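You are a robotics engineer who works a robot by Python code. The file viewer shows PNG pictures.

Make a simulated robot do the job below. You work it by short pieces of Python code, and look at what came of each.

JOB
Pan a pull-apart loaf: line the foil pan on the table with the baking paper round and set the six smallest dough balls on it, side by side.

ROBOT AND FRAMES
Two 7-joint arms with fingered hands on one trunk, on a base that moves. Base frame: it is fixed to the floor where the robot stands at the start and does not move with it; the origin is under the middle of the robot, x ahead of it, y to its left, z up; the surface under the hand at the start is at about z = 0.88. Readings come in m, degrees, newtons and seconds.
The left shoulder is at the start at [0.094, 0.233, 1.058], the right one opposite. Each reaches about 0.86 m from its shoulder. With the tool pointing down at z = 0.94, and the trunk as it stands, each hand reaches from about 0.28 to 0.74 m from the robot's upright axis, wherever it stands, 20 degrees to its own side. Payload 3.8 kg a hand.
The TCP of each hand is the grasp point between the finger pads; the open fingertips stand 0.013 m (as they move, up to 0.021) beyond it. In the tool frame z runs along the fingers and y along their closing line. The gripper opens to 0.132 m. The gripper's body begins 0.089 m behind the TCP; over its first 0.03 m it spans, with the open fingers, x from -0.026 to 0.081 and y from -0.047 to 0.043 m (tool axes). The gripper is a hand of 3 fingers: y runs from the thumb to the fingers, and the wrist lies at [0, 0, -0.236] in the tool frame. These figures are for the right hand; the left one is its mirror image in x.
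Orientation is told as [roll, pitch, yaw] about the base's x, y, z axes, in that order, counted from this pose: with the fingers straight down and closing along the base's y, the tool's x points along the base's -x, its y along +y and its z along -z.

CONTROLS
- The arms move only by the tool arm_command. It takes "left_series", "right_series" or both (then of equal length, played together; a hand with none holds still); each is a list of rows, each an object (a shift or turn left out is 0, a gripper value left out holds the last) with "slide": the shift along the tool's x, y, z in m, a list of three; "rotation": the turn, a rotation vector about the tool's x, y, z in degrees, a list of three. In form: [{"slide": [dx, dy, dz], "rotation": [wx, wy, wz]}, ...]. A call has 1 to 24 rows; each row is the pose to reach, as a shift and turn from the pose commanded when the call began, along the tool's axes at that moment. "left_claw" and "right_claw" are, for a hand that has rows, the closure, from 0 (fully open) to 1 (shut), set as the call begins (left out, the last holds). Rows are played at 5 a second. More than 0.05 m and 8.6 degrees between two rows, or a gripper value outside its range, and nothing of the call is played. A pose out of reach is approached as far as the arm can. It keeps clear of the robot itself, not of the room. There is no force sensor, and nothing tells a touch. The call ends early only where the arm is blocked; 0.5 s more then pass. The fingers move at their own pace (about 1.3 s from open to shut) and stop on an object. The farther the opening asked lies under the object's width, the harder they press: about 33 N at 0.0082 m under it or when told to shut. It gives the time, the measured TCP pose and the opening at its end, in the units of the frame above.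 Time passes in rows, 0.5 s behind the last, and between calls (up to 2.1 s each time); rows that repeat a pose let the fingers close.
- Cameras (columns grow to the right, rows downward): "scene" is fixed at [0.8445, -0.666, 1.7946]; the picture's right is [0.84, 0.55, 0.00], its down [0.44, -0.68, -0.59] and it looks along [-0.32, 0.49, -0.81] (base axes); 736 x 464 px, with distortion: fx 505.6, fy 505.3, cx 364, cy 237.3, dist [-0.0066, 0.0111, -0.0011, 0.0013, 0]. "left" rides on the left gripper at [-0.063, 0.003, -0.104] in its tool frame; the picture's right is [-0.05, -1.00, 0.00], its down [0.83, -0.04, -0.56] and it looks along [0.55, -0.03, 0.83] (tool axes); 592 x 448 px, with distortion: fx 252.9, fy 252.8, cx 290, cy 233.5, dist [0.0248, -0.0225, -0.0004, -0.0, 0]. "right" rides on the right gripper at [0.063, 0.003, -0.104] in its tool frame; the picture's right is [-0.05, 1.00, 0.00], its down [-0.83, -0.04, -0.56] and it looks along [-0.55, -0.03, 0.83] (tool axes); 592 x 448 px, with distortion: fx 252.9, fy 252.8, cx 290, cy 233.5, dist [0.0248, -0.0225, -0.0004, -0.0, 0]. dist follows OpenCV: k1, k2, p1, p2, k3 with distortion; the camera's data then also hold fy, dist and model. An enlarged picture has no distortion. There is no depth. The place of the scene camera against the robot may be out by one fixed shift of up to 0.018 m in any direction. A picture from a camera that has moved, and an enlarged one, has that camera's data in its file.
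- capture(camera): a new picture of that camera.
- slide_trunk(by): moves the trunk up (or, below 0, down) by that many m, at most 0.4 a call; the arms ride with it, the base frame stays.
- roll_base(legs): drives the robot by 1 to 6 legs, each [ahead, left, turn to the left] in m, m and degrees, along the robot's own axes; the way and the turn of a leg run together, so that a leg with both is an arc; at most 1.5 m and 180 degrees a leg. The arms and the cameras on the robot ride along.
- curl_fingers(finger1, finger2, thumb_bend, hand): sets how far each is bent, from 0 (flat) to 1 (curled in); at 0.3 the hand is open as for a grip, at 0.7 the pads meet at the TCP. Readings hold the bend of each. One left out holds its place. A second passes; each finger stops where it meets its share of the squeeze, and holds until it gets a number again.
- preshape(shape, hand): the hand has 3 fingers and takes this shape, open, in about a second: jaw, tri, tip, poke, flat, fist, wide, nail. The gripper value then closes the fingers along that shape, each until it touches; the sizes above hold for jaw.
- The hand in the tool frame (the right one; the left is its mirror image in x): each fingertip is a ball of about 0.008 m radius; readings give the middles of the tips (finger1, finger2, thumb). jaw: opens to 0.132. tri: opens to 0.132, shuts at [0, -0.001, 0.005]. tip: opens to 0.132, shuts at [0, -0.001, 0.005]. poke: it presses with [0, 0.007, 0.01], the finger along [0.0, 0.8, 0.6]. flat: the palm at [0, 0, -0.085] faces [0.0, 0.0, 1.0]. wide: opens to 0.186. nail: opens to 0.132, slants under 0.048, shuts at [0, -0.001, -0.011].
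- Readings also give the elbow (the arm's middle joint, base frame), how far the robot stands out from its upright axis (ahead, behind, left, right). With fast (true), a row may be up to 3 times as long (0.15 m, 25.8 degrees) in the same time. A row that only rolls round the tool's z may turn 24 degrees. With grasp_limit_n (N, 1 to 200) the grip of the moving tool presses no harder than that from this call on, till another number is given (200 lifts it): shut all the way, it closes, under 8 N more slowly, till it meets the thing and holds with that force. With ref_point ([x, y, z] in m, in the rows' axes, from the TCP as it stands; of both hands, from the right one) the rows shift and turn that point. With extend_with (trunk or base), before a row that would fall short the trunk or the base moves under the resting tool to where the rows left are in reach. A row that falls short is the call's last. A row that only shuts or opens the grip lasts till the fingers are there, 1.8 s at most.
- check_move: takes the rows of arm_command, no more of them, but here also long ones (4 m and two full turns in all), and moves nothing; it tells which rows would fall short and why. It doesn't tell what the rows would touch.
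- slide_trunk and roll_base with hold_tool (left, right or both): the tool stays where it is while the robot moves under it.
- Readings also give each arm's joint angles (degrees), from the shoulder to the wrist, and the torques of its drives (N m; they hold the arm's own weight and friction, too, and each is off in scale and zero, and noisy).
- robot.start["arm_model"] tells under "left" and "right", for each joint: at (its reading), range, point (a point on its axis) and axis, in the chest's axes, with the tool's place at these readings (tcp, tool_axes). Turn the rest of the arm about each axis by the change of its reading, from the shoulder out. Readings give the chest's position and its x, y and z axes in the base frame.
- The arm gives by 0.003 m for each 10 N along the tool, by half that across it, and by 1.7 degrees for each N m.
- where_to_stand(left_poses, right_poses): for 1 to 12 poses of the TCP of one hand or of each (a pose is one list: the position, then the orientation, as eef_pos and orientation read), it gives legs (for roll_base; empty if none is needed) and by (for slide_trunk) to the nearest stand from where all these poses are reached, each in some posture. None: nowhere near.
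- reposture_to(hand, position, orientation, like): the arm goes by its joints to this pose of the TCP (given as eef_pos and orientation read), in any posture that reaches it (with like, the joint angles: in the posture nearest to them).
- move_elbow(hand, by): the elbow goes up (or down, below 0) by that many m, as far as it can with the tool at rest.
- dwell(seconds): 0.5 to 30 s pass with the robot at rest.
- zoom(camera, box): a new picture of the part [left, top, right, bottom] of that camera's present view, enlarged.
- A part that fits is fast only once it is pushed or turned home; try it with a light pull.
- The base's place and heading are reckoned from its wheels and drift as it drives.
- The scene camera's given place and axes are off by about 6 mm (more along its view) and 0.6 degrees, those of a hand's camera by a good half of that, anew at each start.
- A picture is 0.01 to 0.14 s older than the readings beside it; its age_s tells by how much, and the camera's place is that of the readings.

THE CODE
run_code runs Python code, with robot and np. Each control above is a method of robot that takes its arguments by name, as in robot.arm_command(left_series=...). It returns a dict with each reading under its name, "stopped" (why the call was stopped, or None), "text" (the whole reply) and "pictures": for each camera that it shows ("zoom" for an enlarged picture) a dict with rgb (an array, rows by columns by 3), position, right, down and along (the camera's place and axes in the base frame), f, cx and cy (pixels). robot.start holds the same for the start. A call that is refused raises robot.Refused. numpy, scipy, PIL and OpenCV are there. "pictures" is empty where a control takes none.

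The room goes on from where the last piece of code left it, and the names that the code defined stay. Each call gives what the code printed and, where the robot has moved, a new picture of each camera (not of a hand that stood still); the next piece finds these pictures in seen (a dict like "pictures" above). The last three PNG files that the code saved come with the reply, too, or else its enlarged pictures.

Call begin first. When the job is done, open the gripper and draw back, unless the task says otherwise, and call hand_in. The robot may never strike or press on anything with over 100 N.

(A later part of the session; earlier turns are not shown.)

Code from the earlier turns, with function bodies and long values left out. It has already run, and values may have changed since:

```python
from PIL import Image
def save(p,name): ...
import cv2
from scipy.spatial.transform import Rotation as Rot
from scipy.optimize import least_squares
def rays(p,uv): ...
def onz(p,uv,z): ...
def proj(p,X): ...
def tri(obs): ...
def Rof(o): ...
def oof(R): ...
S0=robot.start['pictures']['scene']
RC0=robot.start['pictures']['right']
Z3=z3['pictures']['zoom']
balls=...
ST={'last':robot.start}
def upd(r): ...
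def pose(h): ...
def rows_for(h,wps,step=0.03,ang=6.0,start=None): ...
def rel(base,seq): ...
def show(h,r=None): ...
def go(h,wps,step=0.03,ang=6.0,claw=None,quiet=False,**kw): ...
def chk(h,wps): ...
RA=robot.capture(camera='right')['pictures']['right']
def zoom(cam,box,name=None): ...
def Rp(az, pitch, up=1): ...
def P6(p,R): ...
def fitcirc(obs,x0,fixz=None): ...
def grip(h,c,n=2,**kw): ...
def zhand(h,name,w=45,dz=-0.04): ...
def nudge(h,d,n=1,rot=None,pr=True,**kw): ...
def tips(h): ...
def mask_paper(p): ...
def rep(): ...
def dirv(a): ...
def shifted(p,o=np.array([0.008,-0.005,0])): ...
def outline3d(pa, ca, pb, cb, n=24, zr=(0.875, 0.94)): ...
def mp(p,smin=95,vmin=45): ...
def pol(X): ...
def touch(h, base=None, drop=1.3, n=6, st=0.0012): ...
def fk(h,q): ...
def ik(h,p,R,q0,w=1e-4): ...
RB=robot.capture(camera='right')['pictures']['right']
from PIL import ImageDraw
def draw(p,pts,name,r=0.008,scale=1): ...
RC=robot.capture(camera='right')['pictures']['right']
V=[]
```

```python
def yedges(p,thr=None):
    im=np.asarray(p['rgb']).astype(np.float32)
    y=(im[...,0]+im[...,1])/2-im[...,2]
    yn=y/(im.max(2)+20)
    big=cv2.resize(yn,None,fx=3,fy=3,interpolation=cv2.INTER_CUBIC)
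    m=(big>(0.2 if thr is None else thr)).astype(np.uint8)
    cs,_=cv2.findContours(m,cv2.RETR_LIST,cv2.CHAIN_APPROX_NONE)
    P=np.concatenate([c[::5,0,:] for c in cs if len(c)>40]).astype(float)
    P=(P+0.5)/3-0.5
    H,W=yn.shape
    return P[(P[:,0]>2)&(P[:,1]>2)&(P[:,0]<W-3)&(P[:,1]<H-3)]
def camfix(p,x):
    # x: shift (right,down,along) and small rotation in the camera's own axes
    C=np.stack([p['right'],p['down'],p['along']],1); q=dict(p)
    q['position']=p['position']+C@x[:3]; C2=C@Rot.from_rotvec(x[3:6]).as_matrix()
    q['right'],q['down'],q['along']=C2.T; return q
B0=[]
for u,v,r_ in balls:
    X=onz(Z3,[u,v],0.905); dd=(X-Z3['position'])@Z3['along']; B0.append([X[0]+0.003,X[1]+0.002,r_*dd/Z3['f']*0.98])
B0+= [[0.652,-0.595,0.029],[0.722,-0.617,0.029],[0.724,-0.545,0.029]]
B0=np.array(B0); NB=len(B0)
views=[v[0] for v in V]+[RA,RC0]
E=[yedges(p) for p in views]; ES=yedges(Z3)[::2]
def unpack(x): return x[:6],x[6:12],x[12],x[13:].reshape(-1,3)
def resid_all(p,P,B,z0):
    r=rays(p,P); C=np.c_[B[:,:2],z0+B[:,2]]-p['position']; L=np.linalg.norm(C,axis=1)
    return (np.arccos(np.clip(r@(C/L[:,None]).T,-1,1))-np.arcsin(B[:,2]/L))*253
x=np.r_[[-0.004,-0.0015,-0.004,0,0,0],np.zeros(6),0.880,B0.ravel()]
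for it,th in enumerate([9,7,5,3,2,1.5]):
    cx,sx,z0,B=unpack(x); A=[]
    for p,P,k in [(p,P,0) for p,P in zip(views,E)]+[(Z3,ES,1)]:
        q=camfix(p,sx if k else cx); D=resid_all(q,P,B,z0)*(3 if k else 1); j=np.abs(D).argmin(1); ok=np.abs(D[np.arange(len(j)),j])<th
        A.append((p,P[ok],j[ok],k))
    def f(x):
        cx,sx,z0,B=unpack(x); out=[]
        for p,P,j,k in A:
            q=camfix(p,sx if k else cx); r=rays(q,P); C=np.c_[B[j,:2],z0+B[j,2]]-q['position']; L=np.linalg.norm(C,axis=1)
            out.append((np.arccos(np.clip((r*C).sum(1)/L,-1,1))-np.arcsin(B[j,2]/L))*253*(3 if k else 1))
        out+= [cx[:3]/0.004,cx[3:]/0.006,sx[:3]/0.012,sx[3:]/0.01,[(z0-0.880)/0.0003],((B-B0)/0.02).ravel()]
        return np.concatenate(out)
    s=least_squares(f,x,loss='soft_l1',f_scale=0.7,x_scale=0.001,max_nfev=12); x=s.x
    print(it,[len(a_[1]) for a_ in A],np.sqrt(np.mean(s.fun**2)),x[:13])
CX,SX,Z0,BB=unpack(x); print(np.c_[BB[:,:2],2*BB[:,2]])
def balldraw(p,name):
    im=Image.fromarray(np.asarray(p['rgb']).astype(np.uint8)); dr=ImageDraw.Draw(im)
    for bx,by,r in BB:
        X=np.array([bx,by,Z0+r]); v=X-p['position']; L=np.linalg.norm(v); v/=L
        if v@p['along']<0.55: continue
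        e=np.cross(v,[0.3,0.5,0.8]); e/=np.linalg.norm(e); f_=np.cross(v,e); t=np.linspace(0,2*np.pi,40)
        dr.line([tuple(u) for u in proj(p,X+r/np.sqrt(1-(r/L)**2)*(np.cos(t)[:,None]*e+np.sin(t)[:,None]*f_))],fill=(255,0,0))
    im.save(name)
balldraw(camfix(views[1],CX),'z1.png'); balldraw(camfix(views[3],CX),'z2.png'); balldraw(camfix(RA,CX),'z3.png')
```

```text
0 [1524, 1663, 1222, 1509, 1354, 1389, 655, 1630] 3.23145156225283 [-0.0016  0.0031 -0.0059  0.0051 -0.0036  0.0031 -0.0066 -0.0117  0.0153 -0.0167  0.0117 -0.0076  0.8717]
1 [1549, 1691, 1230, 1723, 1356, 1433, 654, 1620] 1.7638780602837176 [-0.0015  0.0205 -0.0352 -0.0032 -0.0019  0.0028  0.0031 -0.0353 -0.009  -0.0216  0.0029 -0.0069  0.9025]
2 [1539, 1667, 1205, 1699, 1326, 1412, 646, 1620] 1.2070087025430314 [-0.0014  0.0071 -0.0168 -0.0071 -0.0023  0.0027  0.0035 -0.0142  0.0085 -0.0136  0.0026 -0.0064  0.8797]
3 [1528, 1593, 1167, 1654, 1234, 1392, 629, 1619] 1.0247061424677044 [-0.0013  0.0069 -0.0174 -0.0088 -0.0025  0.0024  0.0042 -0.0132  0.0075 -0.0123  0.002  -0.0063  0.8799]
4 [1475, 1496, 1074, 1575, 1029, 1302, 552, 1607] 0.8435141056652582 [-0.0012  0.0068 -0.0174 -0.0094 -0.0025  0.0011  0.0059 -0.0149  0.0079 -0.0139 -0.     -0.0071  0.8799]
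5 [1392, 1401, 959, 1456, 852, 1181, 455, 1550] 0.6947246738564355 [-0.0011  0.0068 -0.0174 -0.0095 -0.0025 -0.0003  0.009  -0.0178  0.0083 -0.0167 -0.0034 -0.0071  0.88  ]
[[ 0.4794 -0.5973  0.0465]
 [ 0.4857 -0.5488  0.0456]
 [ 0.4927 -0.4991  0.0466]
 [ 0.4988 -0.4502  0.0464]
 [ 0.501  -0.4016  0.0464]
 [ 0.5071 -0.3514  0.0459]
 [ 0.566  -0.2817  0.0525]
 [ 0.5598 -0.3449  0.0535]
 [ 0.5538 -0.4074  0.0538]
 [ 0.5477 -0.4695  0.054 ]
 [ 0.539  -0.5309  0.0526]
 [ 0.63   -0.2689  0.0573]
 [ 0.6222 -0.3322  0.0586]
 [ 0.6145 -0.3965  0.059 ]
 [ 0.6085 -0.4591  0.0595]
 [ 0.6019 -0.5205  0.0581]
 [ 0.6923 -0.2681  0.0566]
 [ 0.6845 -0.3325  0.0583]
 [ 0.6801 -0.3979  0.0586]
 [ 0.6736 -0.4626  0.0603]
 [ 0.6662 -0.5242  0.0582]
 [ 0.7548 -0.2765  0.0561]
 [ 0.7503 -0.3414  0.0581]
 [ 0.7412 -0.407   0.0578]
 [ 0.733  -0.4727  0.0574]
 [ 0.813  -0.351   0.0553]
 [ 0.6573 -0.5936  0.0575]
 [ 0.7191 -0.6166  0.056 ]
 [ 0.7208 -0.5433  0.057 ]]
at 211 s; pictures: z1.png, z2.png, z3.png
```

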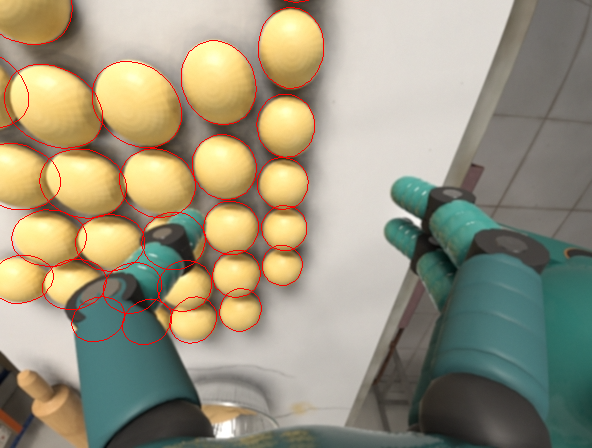

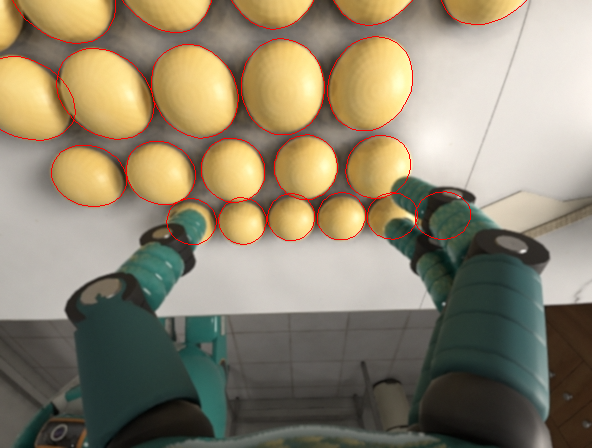

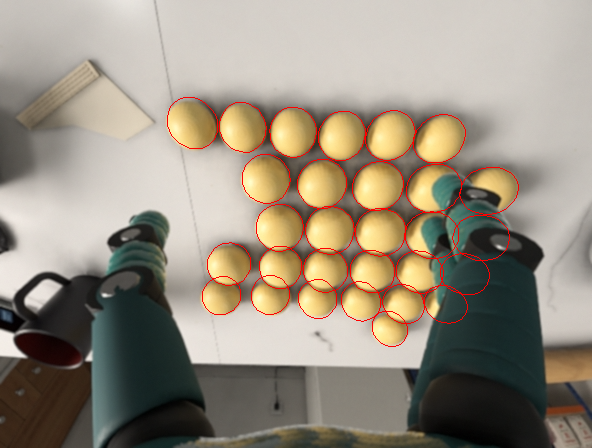

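```python
feat=[[(V[4][0],(310,76)),(V[2][0],(128,122)),(RA,(155,123))],
      [(RB,(401,38)),(RC,(358,65))],
      [(V[2][0],(247,376)),(RA,(320,335))]]
for F in feat: print(tri(F))
def ell_res(q,P,Bj,zc,k):
    S=np.array([1,1,1/k]); r=rays(q,P)*S; r/=np.linalg.norm(r,axis=1,keepdims=True)
    C=(np.c_[Bj[:,:2],0.880+zc*Bj[:,2]]-q['position'])*S; L=np.linalg.norm(C,axis=1)
    return (np.arccos(np.clip((r*C).sum(1)/L,-1,1))-np.arcsin(Bj[:,2]/L))*253
def unpack2(x): return x[:6],x[6:12],x[12],x[13],x[14],x[15:].reshape(-1,3)
x2=np.r_[[-0.002,0.002,-0.006,-0.005,-0.002,0],SX,0.6,0.85,0,BB.ravel()]
cx,sx,z0,B=unpack(x); A=[]
for p,P,k in [(p,P,0) for p,P in zip(views,E)]+[(Z3,ES,1)]:
    q=camfix(p,sx if k else cx); D=resid_all(q,P,B,z0)*(3 if k else 1); j=np.abs(D).argmin(1); ok=np.abs(D[np.arange(len(j)),j])<4
    A.append((p,P[ok],j[ok],k))
def f2(x):
    cx,sx,zc,kk,bias,B=unpack2(x); out=[]
    for p,P,j,k in A:
        q=camfix(p,sx if k else cx); out.append(ell_res(q,P,B[j],zc,kk)*(3 if k else 1)-(0 if k else bias))
    out+= [cx[:3]/0.002,cx[3:]/0.003,sx[:3]/0.012,sx[3:]/0.01,((B-B0)/0.02).ravel()]
    return np.concatenate(out)
s=least_squares(f2,x2,loss='cauchy',f_scale=0.6,x_scale=np.r_[np.ones(12)*0.001,0.05,0.02,0.3,np.ones(NB*3)*0.001],max_nfev=30); x2=s.x
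CX,SX,ZC_,KK,bias,BB=unpack2(x2); print(np.median(np.abs(s.fun)),CX,SX,ZC_,KK,bias); print(np.c_[BB[:11,:2],2*BB[:11,2]])
for F in feat: print(tri([(camfix(p,CX),uv) for p,uv in F]))
r=go('right',[([0.45,-0.62,0.985],Rp(180,90,1))]); a=zoom('right',[160,120,330,330],'z1.png')
```

```text
(array([ 0.4751, -0.6332,  0.885 ]), [0.0036198603039407423, 0.0009947657160338536, 0.002997219347079195])
(array([ 0.5942, -0.125 ,  0.9431]), [0.00043123678309230486, 0.00043123678309230003])
(array([ 0.8245, -0.4653,  0.8877]), [0.0003703960317569111, 0.0003703960317566878])
0.36649976585799193 [-0.0016 -0.0053  0.0029 -0.005  -0.0018  0.0057] [ 0.012   0.0084  0.0224 -0.0038 -0.0041  0.0011] 0.11735081012686559 0.7470041391519512 0.4216988858201145
[[ 0.479  -0.5969  0.0447]
 [ 0.4848 -0.5483  0.0445]
 [ 0.4922 -0.499   0.0456]
 [ 0.4986 -0.4505  0.0457]
 [ 0.5011 -0.4018  0.0455]
 [ 0.5074 -0.3518  0.0451]
 [ 0.5665 -0.2813  0.0528]
 [ 0.5597 -0.3448  0.0537]
 [ 0.5536 -0.4073  0.0539]
 [ 0.5473 -0.4694  0.0545]
 [ 0.5386 -0.5309  0.0525]]
(array([ 0.4744, -0.6357,  0.8772]), [0.0017375991329114293, 0.00022459401982607202, 0.001796955020763635])
(array([ 0.5959, -0.1272,  0.9404]), [0.0001600400935761671, 0.0001600400935761765])
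(array([ 0.8244, -0.4689,  0.8838]), [3.381232330627233e-05, 3.381232330635695e-05])
right t 211.6 pos [0.4476, -0.6195, 0.9837] ori [-0.2, -0.3, 90.2] open 0.0906 q [110.6, 106.7, -68.2, 66.8, -80.3, 106.0, -11.3] elbow [0.1732, -0.5392, 1.1366] stopped None
at 212 s; pictures: scene, right, z1.png
```

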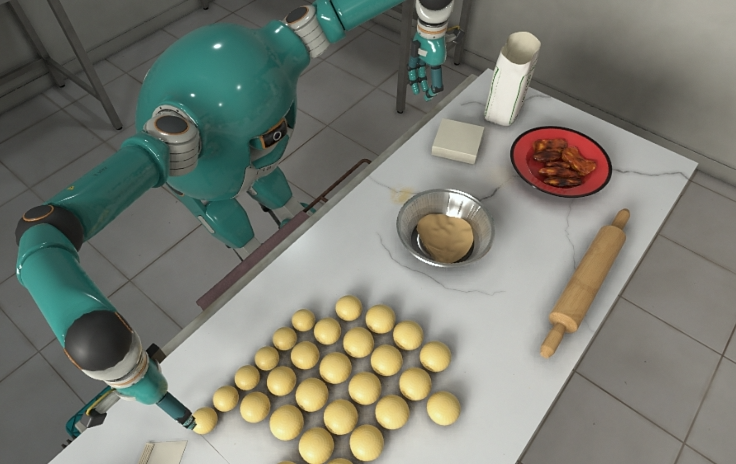

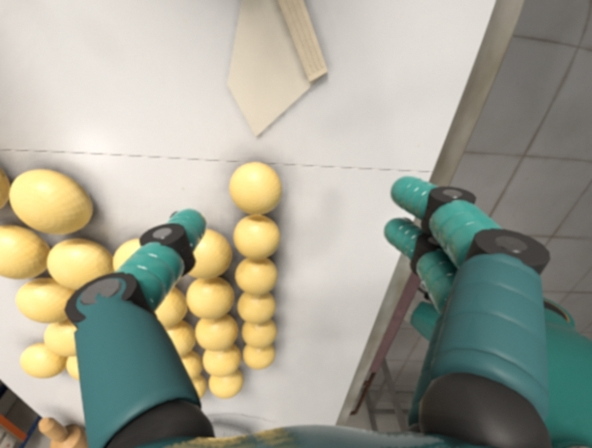

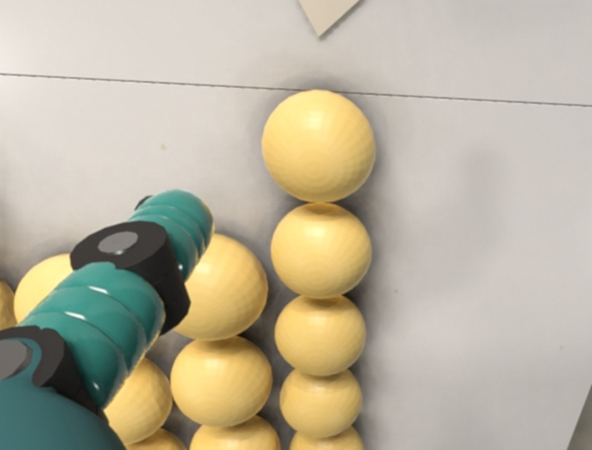

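```python
SB={6:(0.4792,-0.597),5:(0.4852,-0.5485),4:(0.4924,-0.499),3:(0.4987,-0.4503),2:(0.501,-0.4017),1:(0.5073,-0.3516)}
grip('right',0.52)
b=np.array(SB[6])
RV=Rp(172,90,1)
r=go('right',[([b[0],b[1],0.95],RV)],step=0.02)
r=go('right',[([b[0],b[1],0.905],RV)],step=0.008); print(tips('right'),r['right_joint torques'])
RK=robot.capture(camera='right')['pictures']['right']
a=zoom('right',[160,110,440,330],'z1.png')
c=proj(S0,[b[0]-0.005,b[1]-0.007,0.9]); ZS=zoom('scene',[c[0]-60,c[1]-50,c[0]+60,c[1]+35],'z2.png')
```

```text
right open 0.0619 [0.51, 0.51, 0.51] [[0.0123, 0.0394, 0.0055], [-0.012, 0.0394, 0.0049], [0.0005, -0.0396, 0.0044]] None
right t 213.9 pos [0.4808, -0.5974, 0.9488] ori [0.2, 0.0, 82.1] open 0.0625 q [107.5, 102.5, -69.4, 67.6, -79.5, 101.0, 0.6] elbow [0.1938, -0.5314, 1.1234] stopped None
right t 215.5 pos [0.4785, -0.5953, 0.9054] ori [0.1, 0.0, 82.2] open 0.0625 q [101.7, 104.1, -71.4, 72.0, -76.4, 93.2, 1.7] elbow [0.186, -0.5339, 1.1197] stopped None
[[ 0.4378 -0.6021  0.9   ]
 [ 0.4411 -0.5781  0.9006]
 [ 0.5177 -0.6012  0.9009]] [6.9, 6.6, 5.97, -0.62, 0.02, -0.03, -0.02]
at 215 s; pictures: scene, right, z1.png, z2.png
```

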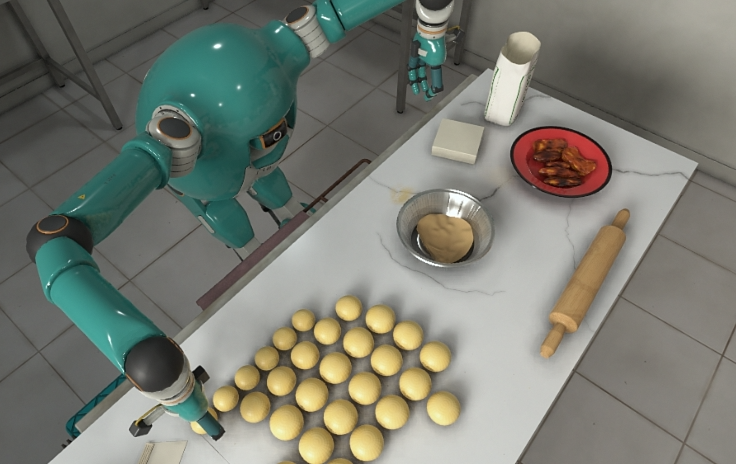

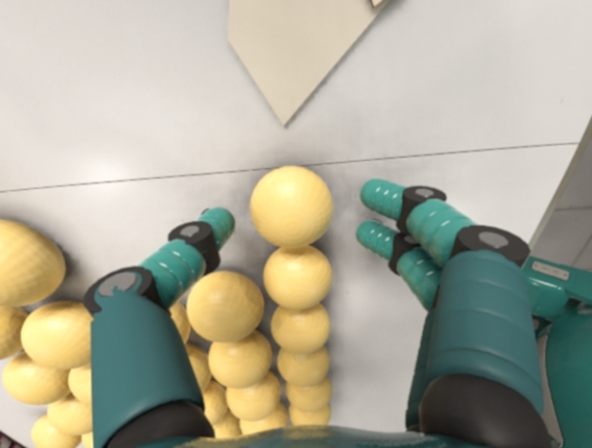

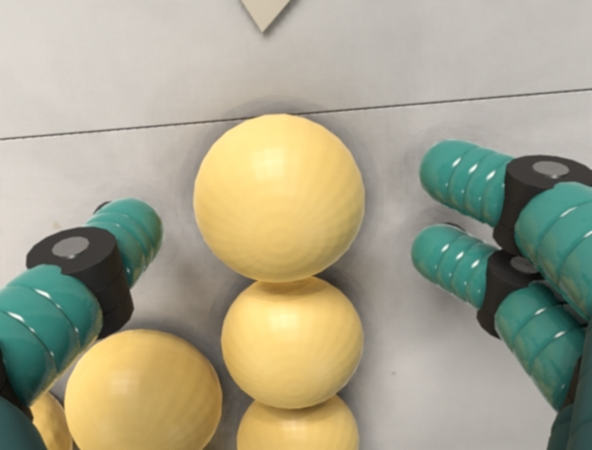

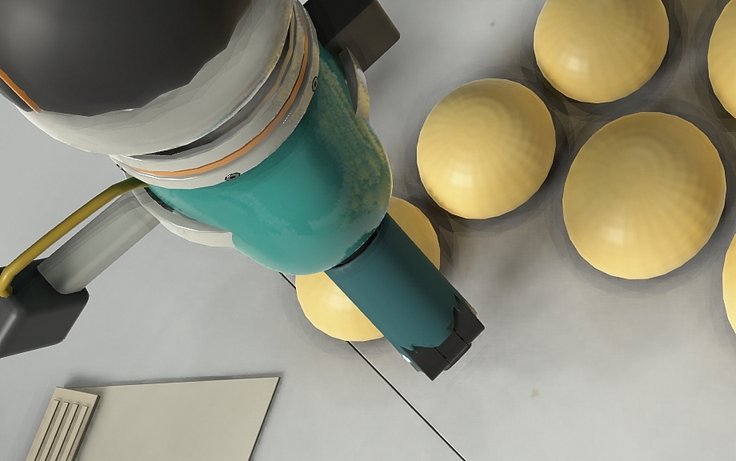

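```python
nudge('right',[0.0005,-0.0015,-0.004],2)
def touch2(h,n=8,st=0.0015,drop=1.0):
    t0=np.array(ST['last'][h+'_joint torques'][:3])
    for i in range(n):
        r=nudge(h,[0,0,-st]); t=np.array(r[h+'_joint torques'][:3])
        if (t0-t).sum()>2.0*drop: return True
    return False
touch2('right',n=8); print(tips('right'))
a=zoom('right',[160,110,440,330],'z1.png')
```

```text
[0.4806, -0.5962, 0.902] [0.2, 0.0, 82.2] [6.81, 7.15, 5.96, -0.5, 0.0, -0.07, 0.08] 0.0625 [[0.0123, 0.0394, 0.0055], [-0.012, 0.0394, 0.0049], [0.0005, -0.0396, 0.0044]] None
[0.4784, -0.5986, 0.901] [0.2, 0.0, 82.2] [6.84, 7.04, 5.9, -0.47, 0.0, -0.07, 0.07] 0.0625 [[0.0123, 0.0394, 0.0055], [-0.012, 0.0394, 0.0049], [0.0005, -0.0396, 0.0044]] None
[0.4795, -0.5977, 0.9003] [0.1, 0.0, 82.2] [6.85, 6.9, 6.06, -0.53, -0.02, -0.05, 0.05] 0.0625 [[0.0123, 0.0394, 0.0055], [-0.012, 0.0394, 0.0049], [0.0005, -0.0396, 0.0044]] None
[0.4789, -0.5982, 0.8983] [0.1, 0.0, 82.2] [6.95, 7.19, 6.04, -0.51, -0.01, -0.03, 0.05] 0.0625 [[0.0123, 0.0394, 0.0055], [-0.012, 0.0394, 0.0049], [0.0005, -0.0396, 0.0044]] None
[0.4794, -0.5988, 0.8963] [0.1, 0.0, 82.2] [6.91, 7.03, 6.05, -0.56, -0.01, -0.05, 0.04] 0.0625 [[0.0123, 0.0394, 0.0055], [-0.012, 0.0394, 0.0049], [0.0005, -0.0396, 0.0044]] None
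[0.4788, -0.5986, 0.8952] [0.1, 0.0, 82.2] [6.85, 6.55, 5.95, -0.63, 0.0, -0.06, 0.02] 0.0625 [[0.0123, 0.0394, 0.0055], [-0.012, 0.0394, 0.0049], [0.0005, -0.0396, 0.0044]] None
[0.4794, -0.5986, 0.8948] [0.1, 0.0, 82.2] [6.93, 6.26, 5.82, -0.84, -0.07, 0.12, 0.01] 0.0625 [[0.0123, 0.0394, 0.0055], [-0.012, 0.0394, 0.0049], [0.0005, -0.0396, 0.0044]] None
[0.4796, -0.5978, 0.8942] [0.2, 0.0, 82.2] [5.72, 5.9, 5.13, -0.16, 0.24, -0.06, 0.08] 0.0628 [[0.0129, 0.0406, 0.0049], [-0.0122, 0.04, 0.0046], [0.0005, -0.0396, 0.0044]] None
[[ 0.4376 -0.6051  0.8894]
 [ 0.4416 -0.5803  0.8897]
 [ 0.5188 -0.6037  0.8897]]
at 220 s; pictures: scene, right, z1.png
```

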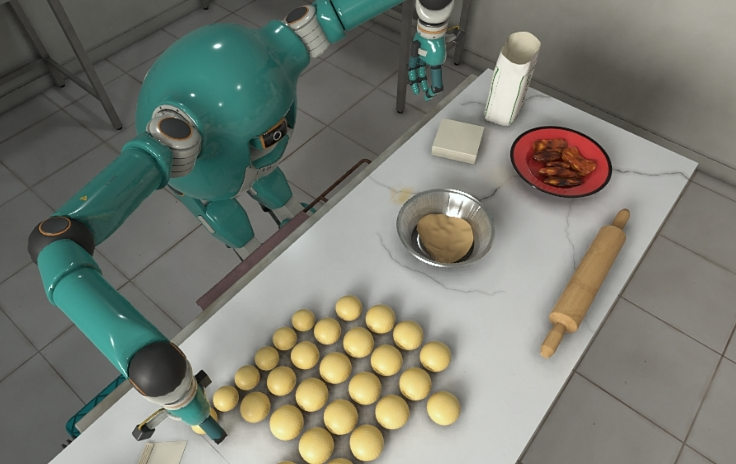

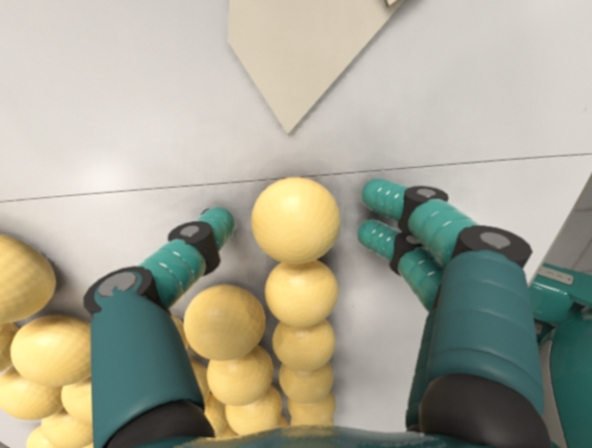

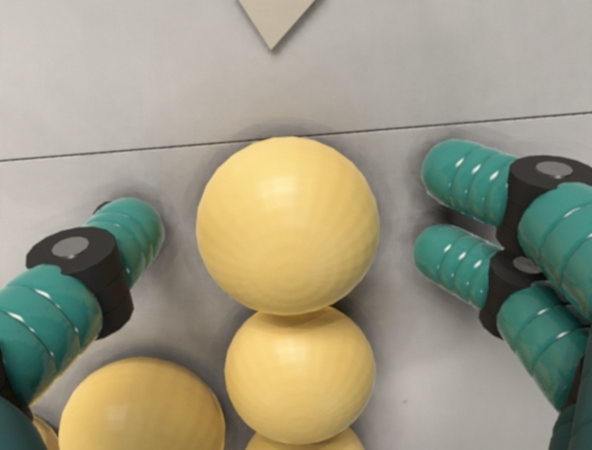

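```python
nudge('right',[0,0,0.004])
r=grip('right',1.0,n=3,grasp_limit_n=4); 
r=upd(robot.dwell(seconds=1.0)); print(r['right_opening'],r['right_fingertips'],r['right_eef_pos'])
a=zoom('right',[160,110,440,330],'z1.png')
nudge('right',[0,0,0.02],5)
a=zoom('right',[160,110,440,330],'z2.png')
```

```text
[0.4797, -0.5981, 0.8948] [0.2, 0.0, 82.2] [7.65, 6.99, 6.32, -0.81, -0.1, 0.01, 0.06] 0.0638 [[0.012, 0.0396, 0.0061], [-0.0125, 0.0405, 0.006], [-0.0004, -0.0413, 0.0033]] None
right open 0.0221 [0.65, 0.65, 0.61] [[0.0118, 0.0156, 0.0059], [-0.0126, 0.0151, 0.0064], [-0.0003, -0.0262, 0.0049]] None
0.0144 [[0.0115, 0.0061, 0.0075], [-0.0118, 0.0048, 0.0069], [-0.0007, -0.0308, 0.0053]] [0.48, -0.5977, 0.897]
[0.4792, -0.5987, 0.9165] [0.1, 0.0, 82.2] [7.63, 6.82, 6.31, -0.34, -0.06, 0.05, 0.06] 0.016 [[0.0124, 0.0057, 0.0051], [-0.0121, 0.0042, 0.0054], [-0.0001, -0.0284, 0.004]] None
at 225 s; pictures: scene, right, z1.png, z2.png
```

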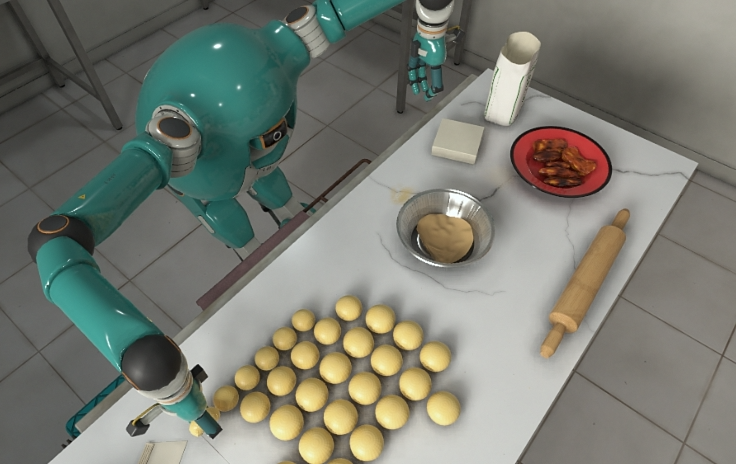

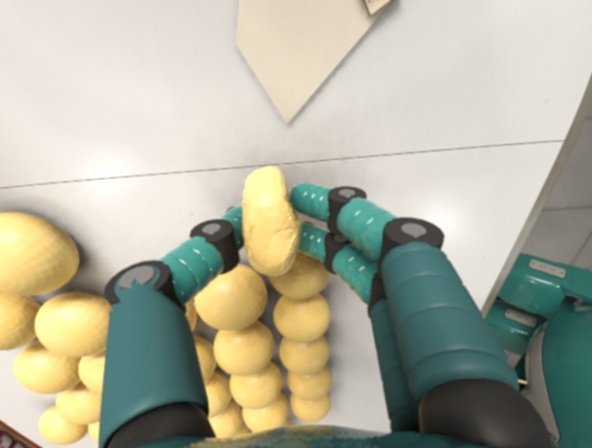

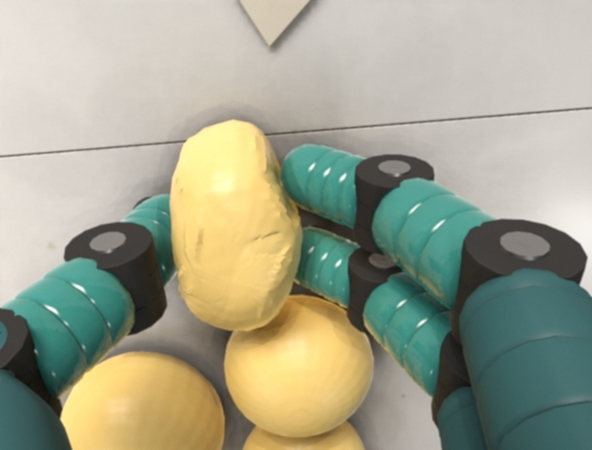

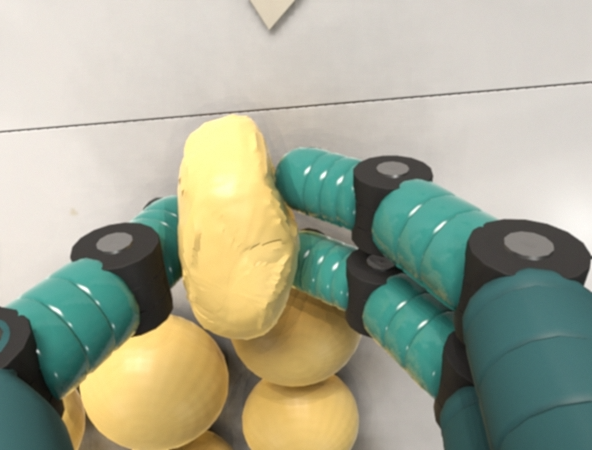

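```python
nudge('right',[-0.004,-0.004,-0.0195],4)
r=grip('right',0.5,n=2,grasp_limit_n=200)
a=zoom('right',[160,110,440,330],'z1.png')
r=upd(robot.dwell(seconds=5.0))
a=zoom('right',[160,110,440,330],'z2.png')
```

```text
[0.4751, -0.6035, 0.8959] [0.1, 0.0, 82.2] [6.52, 7.28, 5.81, -0.56, -0.03, 0.03, -0.01] 0.016 [[0.0115, 0.0037, 0.0053], [-0.0118, 0.003, 0.0052], [-0.0001, -0.0284, 0.004]] None
right open 0.0654 [0.5, 0.5, 0.5] [[0.0125, 0.0408, 0.0062], [-0.0122, 0.0411, 0.0055], [0.0006, -0.0421, 0.0041]] None
at 232 s; pictures: scene, right, z1.png, z2.png
```

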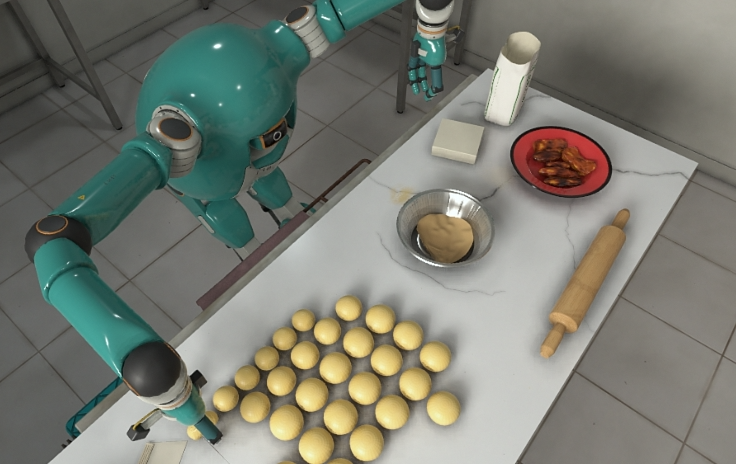

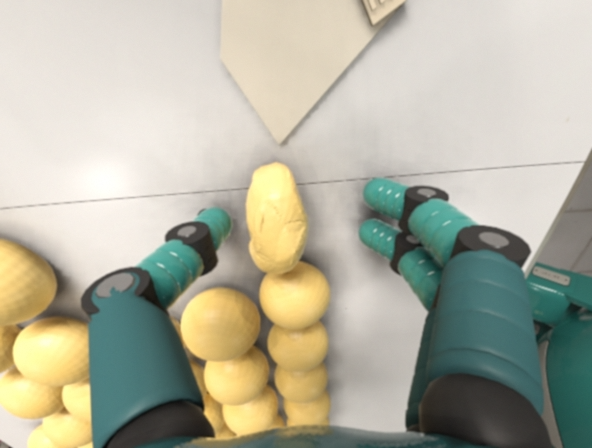

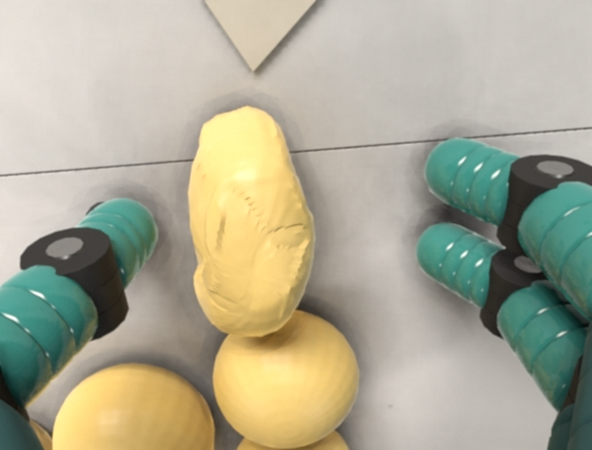

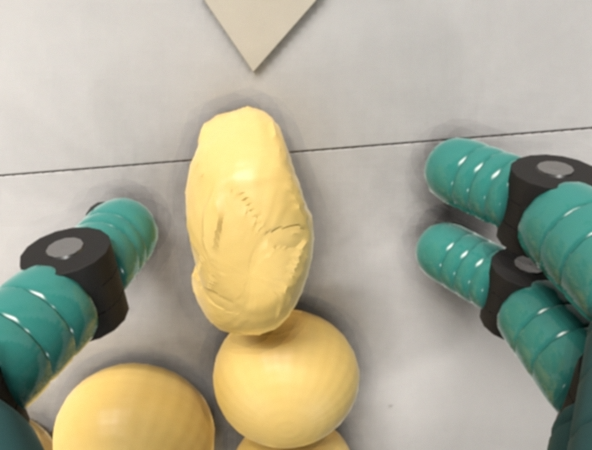

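```python
nudge('right',[0,0,0.05],5)
def zball(X,name,w=0.05,cam='right',pic=None):
    p=pic or robot.capture(camera=cam)['pictures'][cam]
    c=proj(p,X); dd=np.linalg.norm(np.array(X)-p['position']); h=w*p['f']/dd
    H,W=p['rgb'].shape[:2]
    return zoom(cam,[max(0,c[0]-h*1.3),max(0,c[1]-h),min(W,c[0]+h*1.3),min(H,c[1]+h)],name)
X6=np.array([0.484,-0.604,0.895])
r=go('right',[([0.48,-0.57,0.96],Rp(172,90,1))],claw=0.3)
W1=zball(X6,'z1.png')
r=go('right',[([0.45,-0.60,0.95],Rp(90,80,1))],ang=8)
W2=zball(X6,'z2.png')
W3=zball(X6+[-0.005,-0.007,0],'z3.png',cam='scene',w=0.07)
```

```text
[0.4757, -0.6007, 0.9465] [0.0, 0.0, 81.7] [7.55, 5.38, 6.09, -0.61, -0.13, 0.11, -0.01] 0.0654 [[0.0125, 0.0408, 0.0062], [-0.0122, 0.0411, 0.0055], [0.0006, -0.0421, 0.0041]] None
right t 234.3 pos [0.4793, -0.5723, 0.9595] ori [0.0, 0.1, 82.2] open 0.0898 q [105.8, 103.3, -64.8, 73.3, -79.1, 102.6, 6.0] elbow [0.191, -0.534, 1.1275] stopped None
right t 236.8 pos [0.4501, -0.6004, 0.9499] ori [9.9, -0.2, -0.3] open 0.0903 q [99.5, 106.5, -64.4, 64.4, -68.5, 102.0, 77.5] elbow [0.1715, -0.5387, 1.1262] stopped None
at 237 s; pictures: scene, right, z1.png, z2.png, z3.png
```

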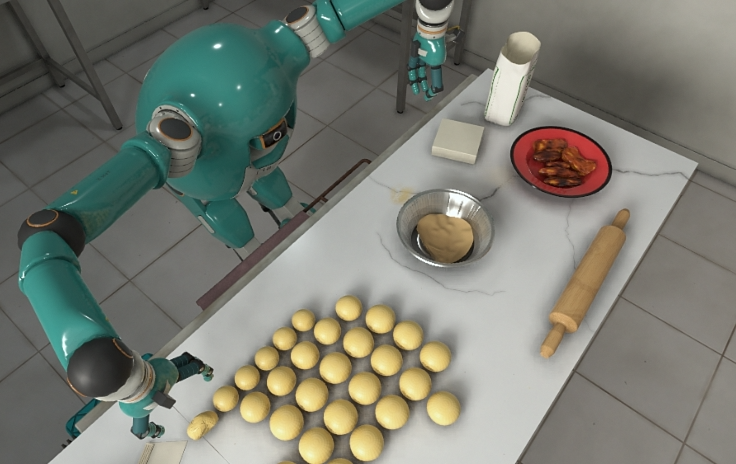

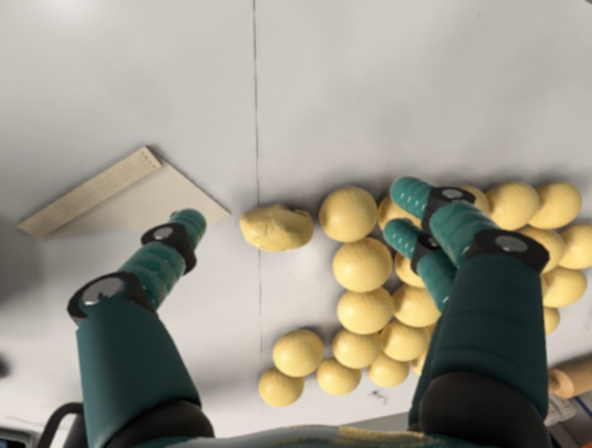

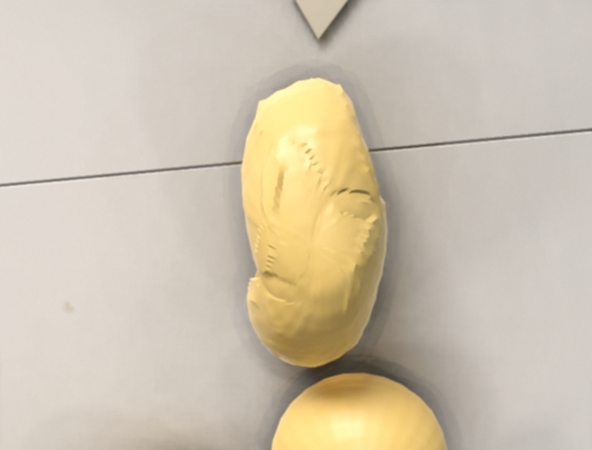

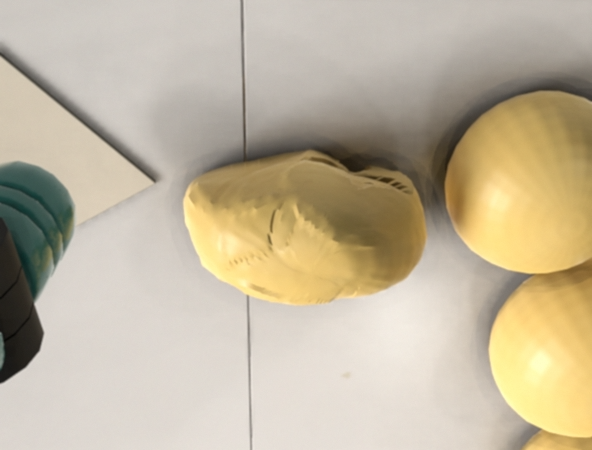

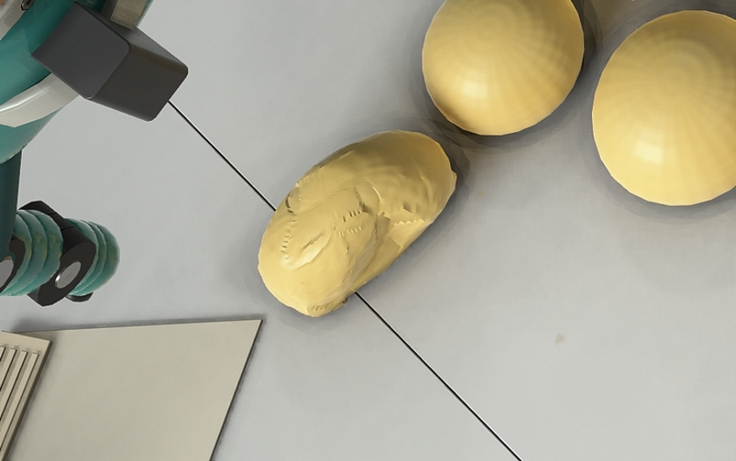

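```python
CXu=np.array([-0.002,0.0,-0.002,-0.005,-0.002,0.003])
def ycont(p,seed,thr=0.2):
    im=np.asarray(p['rgb']).astype(np.float32); yn=((im[...,0]+im[...,1])/2-im[...,2])/(im.max(2)+20)
    m=(cv2.GaussianBlur(yn,(3,3),0)>thr).astype(np.uint8); m=cv2.morphologyEx(m,cv2.MORPH_OPEN,np.ones((15,15),np.uint8))
    n,l=cv2.connectedComponents(m); k=l[int(seed[1]),int(seed[0])]
    cs,_=cv2.findContours((l==k).astype(np.uint8),cv2.RETR_EXTERNAL,cv2.CHAIN_APPROX_NONE); return cs[0][:,0,:].astype(float)
def shape(p,seed,z=0.888,fix=CXu):
    c=ycont(p,seed); X=onz(camfix(p,fix),c,z)[:,:2]
    (cx,cy),(w,h),an=cv2.minAreaRect((X*1000).astype(np.float32)); return np.array([cx,cy])/1000,round(w,1),round(h,1),round(an,1)
print(shape(W1,(310,220)),shape(W2,(300,230)),shape(W2,(530,180)))
print(onz(camfix(W1,CXu),[(315,78),(310,367),(243,170),(386,220)],0.888))
print(onz(camfix(W2,CXu),[(184,205),(427,225),(310,150),(300,304)],0.888))
```

```text
(array([ 0.484 , -0.6001]), 58.1, 29.9, 77.5) (array([ 0.5286, -0.5777]), 125.3, 96.0, 6.2) (array([ 0.5286, -0.5777]), 125.3, 96.0, 6.2)
[[ 0.4774 -0.6285  0.888 ]
 [ 0.4914 -0.5722  0.888 ]
 [ 0.4954 -0.6157  0.888 ]
 [ 0.4683 -0.6006  0.888 ]]
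[[ 0.4792 -0.6306  0.888 ]
 [ 0.4941 -0.5748  0.888 ]
 [ 0.4698 -0.6012  0.888 ]
 [ 0.512  -0.6074  0.888 ]]
at 237 s; pictures: none, as the robot has not moved
```

```python
def cl(op): return 1-op/0.132
RV=Rp(167,90,1)
r=go('right',[([0.4845,-0.601,0.95],RV)],ang=8,claw=cl(0.05))
def goto_fine(h,p,R=None,step=0.008,tol=0.0012):
    r=go(h,[(p,R)],step=step,quiet=True)
    e=np.array(p)-pose(h)[0]
    if np.linalg.norm(e)>tol*1.5: r=nudge(h,e*0.8,pr=False)
    show(h); return r
goto_fine('right',[0.4845,-0.601,0.8972],RV)
r=grip('right',cl(0.034),n=2,grasp_limit_n=200)
a=zoom('right',[190,130,410,300],'z1.png')
r=grip('right',cl(0.024),n=3,grasp_limit_n=1.5)
a=zoom('right',[190,130,410,300],'z2.png')
nudge('right',[0,0,0.015],4)
a=zoom('right',[190,130,410,300],'z3.png')
```

```text
right t 239.1 pos [0.484, -0.5991, 0.9502] ori [0.4, 0.0, 77.5] open 0.0493 q [99.8, 100.5, -58.7, 65.3, -82.1, 103.5, 4.7] elbow [0.2034, -0.5285, 1.1154] stopped None
right t 240.9 pos [0.4843, -0.6012, 0.897] ori [0.0, 0.0, 77.0] open 0.0495 q [92.1, 102.0, -60.9, 69.1, -78.1, 93.6, 5.8] elbow [0.1967, -0.5373, 1.1028] stopped None
right open 0.0331 [0.6, 0.6, 0.6] [[0.0119, 0.0249, 0.0056], [-0.0128, 0.0249, 0.0054], [-0.0008, -0.026, 0.004]] None
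right open 0.0237 [0.63, 0.63, 0.63] [[0.0119, 0.0204, 0.0054], [-0.0118, 0.0193, 0.0049], [0.0005, -0.0208, 0.0042]] None
[0.4861, -0.6009, 0.9119] [0.0, 0.0, 77.0] [7.72, 8.94, 6.24, -0.21, 0.01, 0.05, 0.07] 0.0239 [[0.0119, 0.0204, 0.0054], [-0.0118, 0.0193, 0.0049], [0.0005, -0.0208, 0.0042]] None
at 244 s; pictures: scene, right, z1.png, z2.png, z3.png
```

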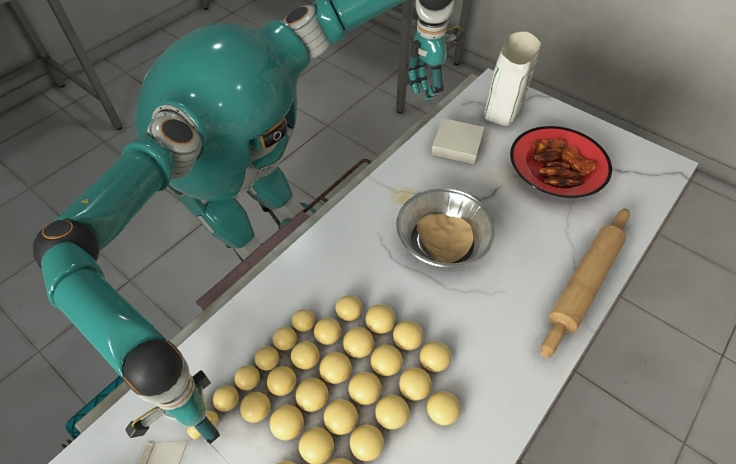

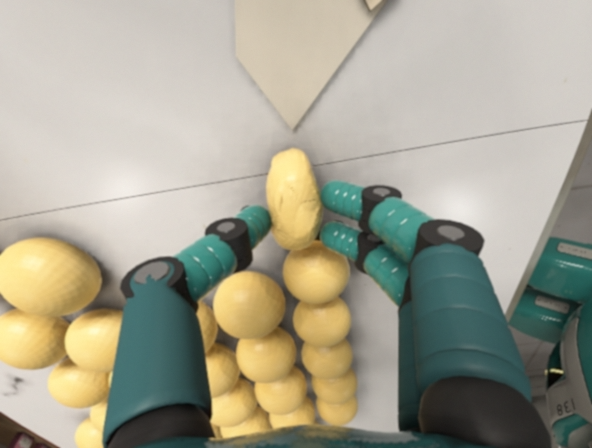

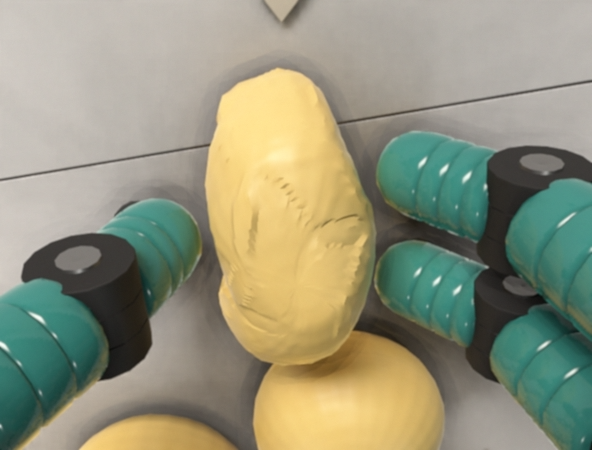

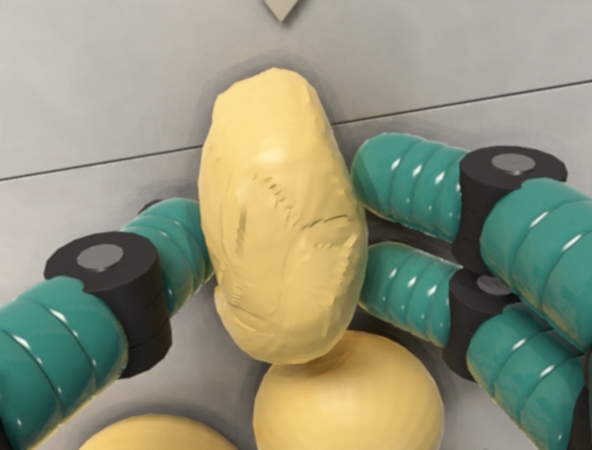

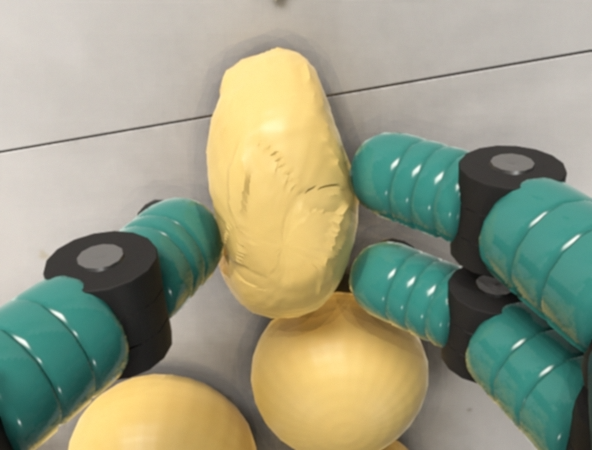

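```python
r=grip('right',cl(0.036),n=2,grasp_limit_n=200)
nudge('right',[-0.001,0,-0.0152],4)
r=grip('right',cl(0.019),n=4,grasp_limit_n=2.0)
a=zoom('right',[190,130,410,300],'z2.png')
nudge('right',[0,0,0.012],4)
a=zoom('right',[190,130,410,300],'z3.png')
```

```text
right open 0.0349 [0.59, 0.59, 0.59] [[0.0129, 0.0264, 0.0055], [-0.0113, 0.0261, 0.0048], [0.0005, -0.027, 0.0042]] None
[0.4842, -0.6025, 0.8958] [0.0, 0.0, 77.0] [7.02, 9.27, 5.94, -0.29, 0.04, -0.07, 0.02] 0.035 [[0.0129, 0.0264, 0.0055], [-0.0113, 0.0261, 0.0048], [0.0005, -0.027, 0.0042]] None
right open 0.0226 [0.64, 0.64, 0.63] [[0.012, 0.0183, 0.0052], [-0.0123, 0.0182, 0.0052], [-0.0005, -0.0185, 0.0045]] None
[0.4841, -0.5997, 0.9096] [0.0, 0.0, 77.0] [7.84, 9.02, 6.21, -0.2, 0.01, 0.05, 0.07] 0.0226 [[0.012, 0.0183, 0.0052], [-0.0123, 0.0182, 0.0052], [-0.0005, -0.0185, 0.0045]] None
at 249 s; pictures: scene, right, z2.png, z3.png
```

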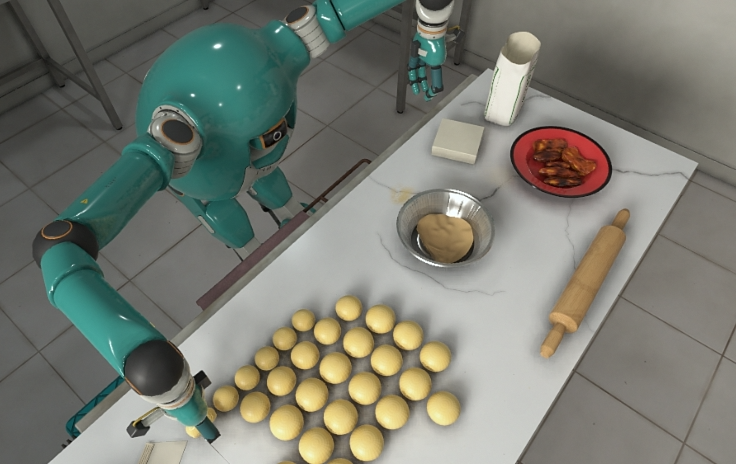

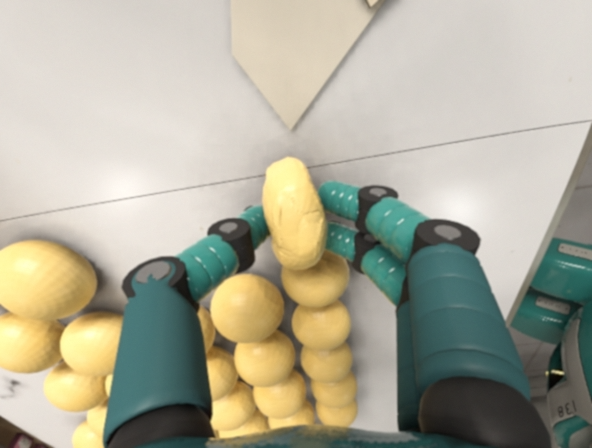

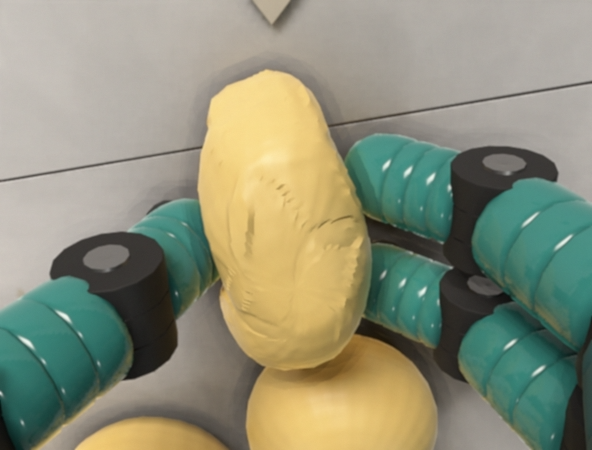

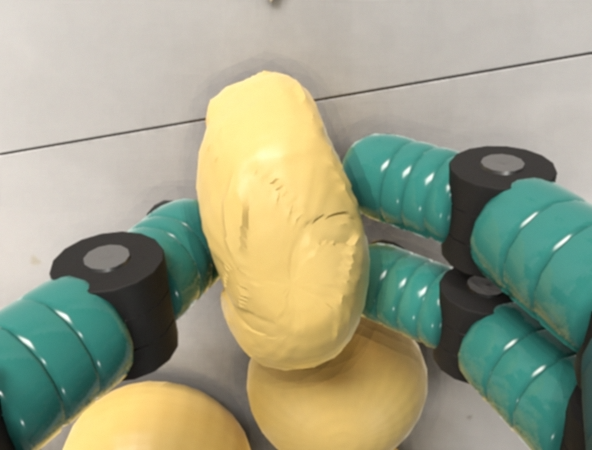

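```python
r=go('right',[([0.475,-0.60,0.935],None),([0.44,-0.55,0.94],None),([0.45,-0.30,0.94],Rp(180,90,1)),([0.51,-0.19,0.93],Rp(180,90,1))],step=0.02)
goto_fine('right',[0.51,-0.19,0.8968],step=0.005)
r=grip('right',cl(0.075),n=2,grasp_limit_n=200)
nudge('right',[0,0,0.045],4)
X6=np.array([0.511,-0.19,0.89])
W1=zball(X6,'z1.png')
r=go('right',[([0.511,-0.19,0.94],Rp(270,90,1))],ang=8,claw=cl(0.08))
W2=zball(X6,'z2.png')
W3=zball(X6+[-0.007,0.0,0],'z3.png',cam='scene',w=0.07)
print(shape(W1,(296,225)),shape(W2,(296,225)))
```

```text
right t 255.1 pos [0.5127, -0.191, 0.9312] ori [-0.4, -0.3, 89.6] open 0.0226 q [113.0, 68.9, -60.0, 102.5, -79.8, 102.4, 61.8] elbow [0.3479, -0.4295, 1.0979] stopped None
right t 257.1 pos [0.509, -0.1896, 0.8965] ori [-0.4, -0.3, 89.7] open 0.0226 q [109.3, 69.1, -60.9, 105.2, -82.5, 98.8, 62.6] elbow [0.3409, -0.4355, 1.0787] stopped None
right open 0.0743 [0.47, 0.48, 0.48] [[0.0117, 0.0445, 0.0047], [-0.0118, 0.0444, 0.0044], [0.0002, -0.047, 0.0042]] None
[0.5113, -0.1891, 0.9407] [-0.4, -0.3, 89.7] [12.64, 3.73, 6.49, -0.58, -0.06, 0.06, -0.02] 0.0743 [[0.0117, 0.0445, 0.0047], [-0.0118, 0.0444, 0.0044], [0.0002, -0.047, 0.0042]] None
right t 262.5 pos [0.5098, -0.1904, 0.9426] ori [0.3, -0.4, -179.7] open 0.079 q [117.0, 69.4, -62.8, 101.5, -77.3, 102.9, -29.1] elbow [0.3491, -0.4325, 1.1066] stopped None
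(array([ 0.5075, -0.1885]), 30.0, 61.5, 5.0) (array([ 0.5018, -0.1952]), 39.1, 56.4, 8.5)
at 262 s; pictures: scene, right, z1.png, z2.png, z3.png
```

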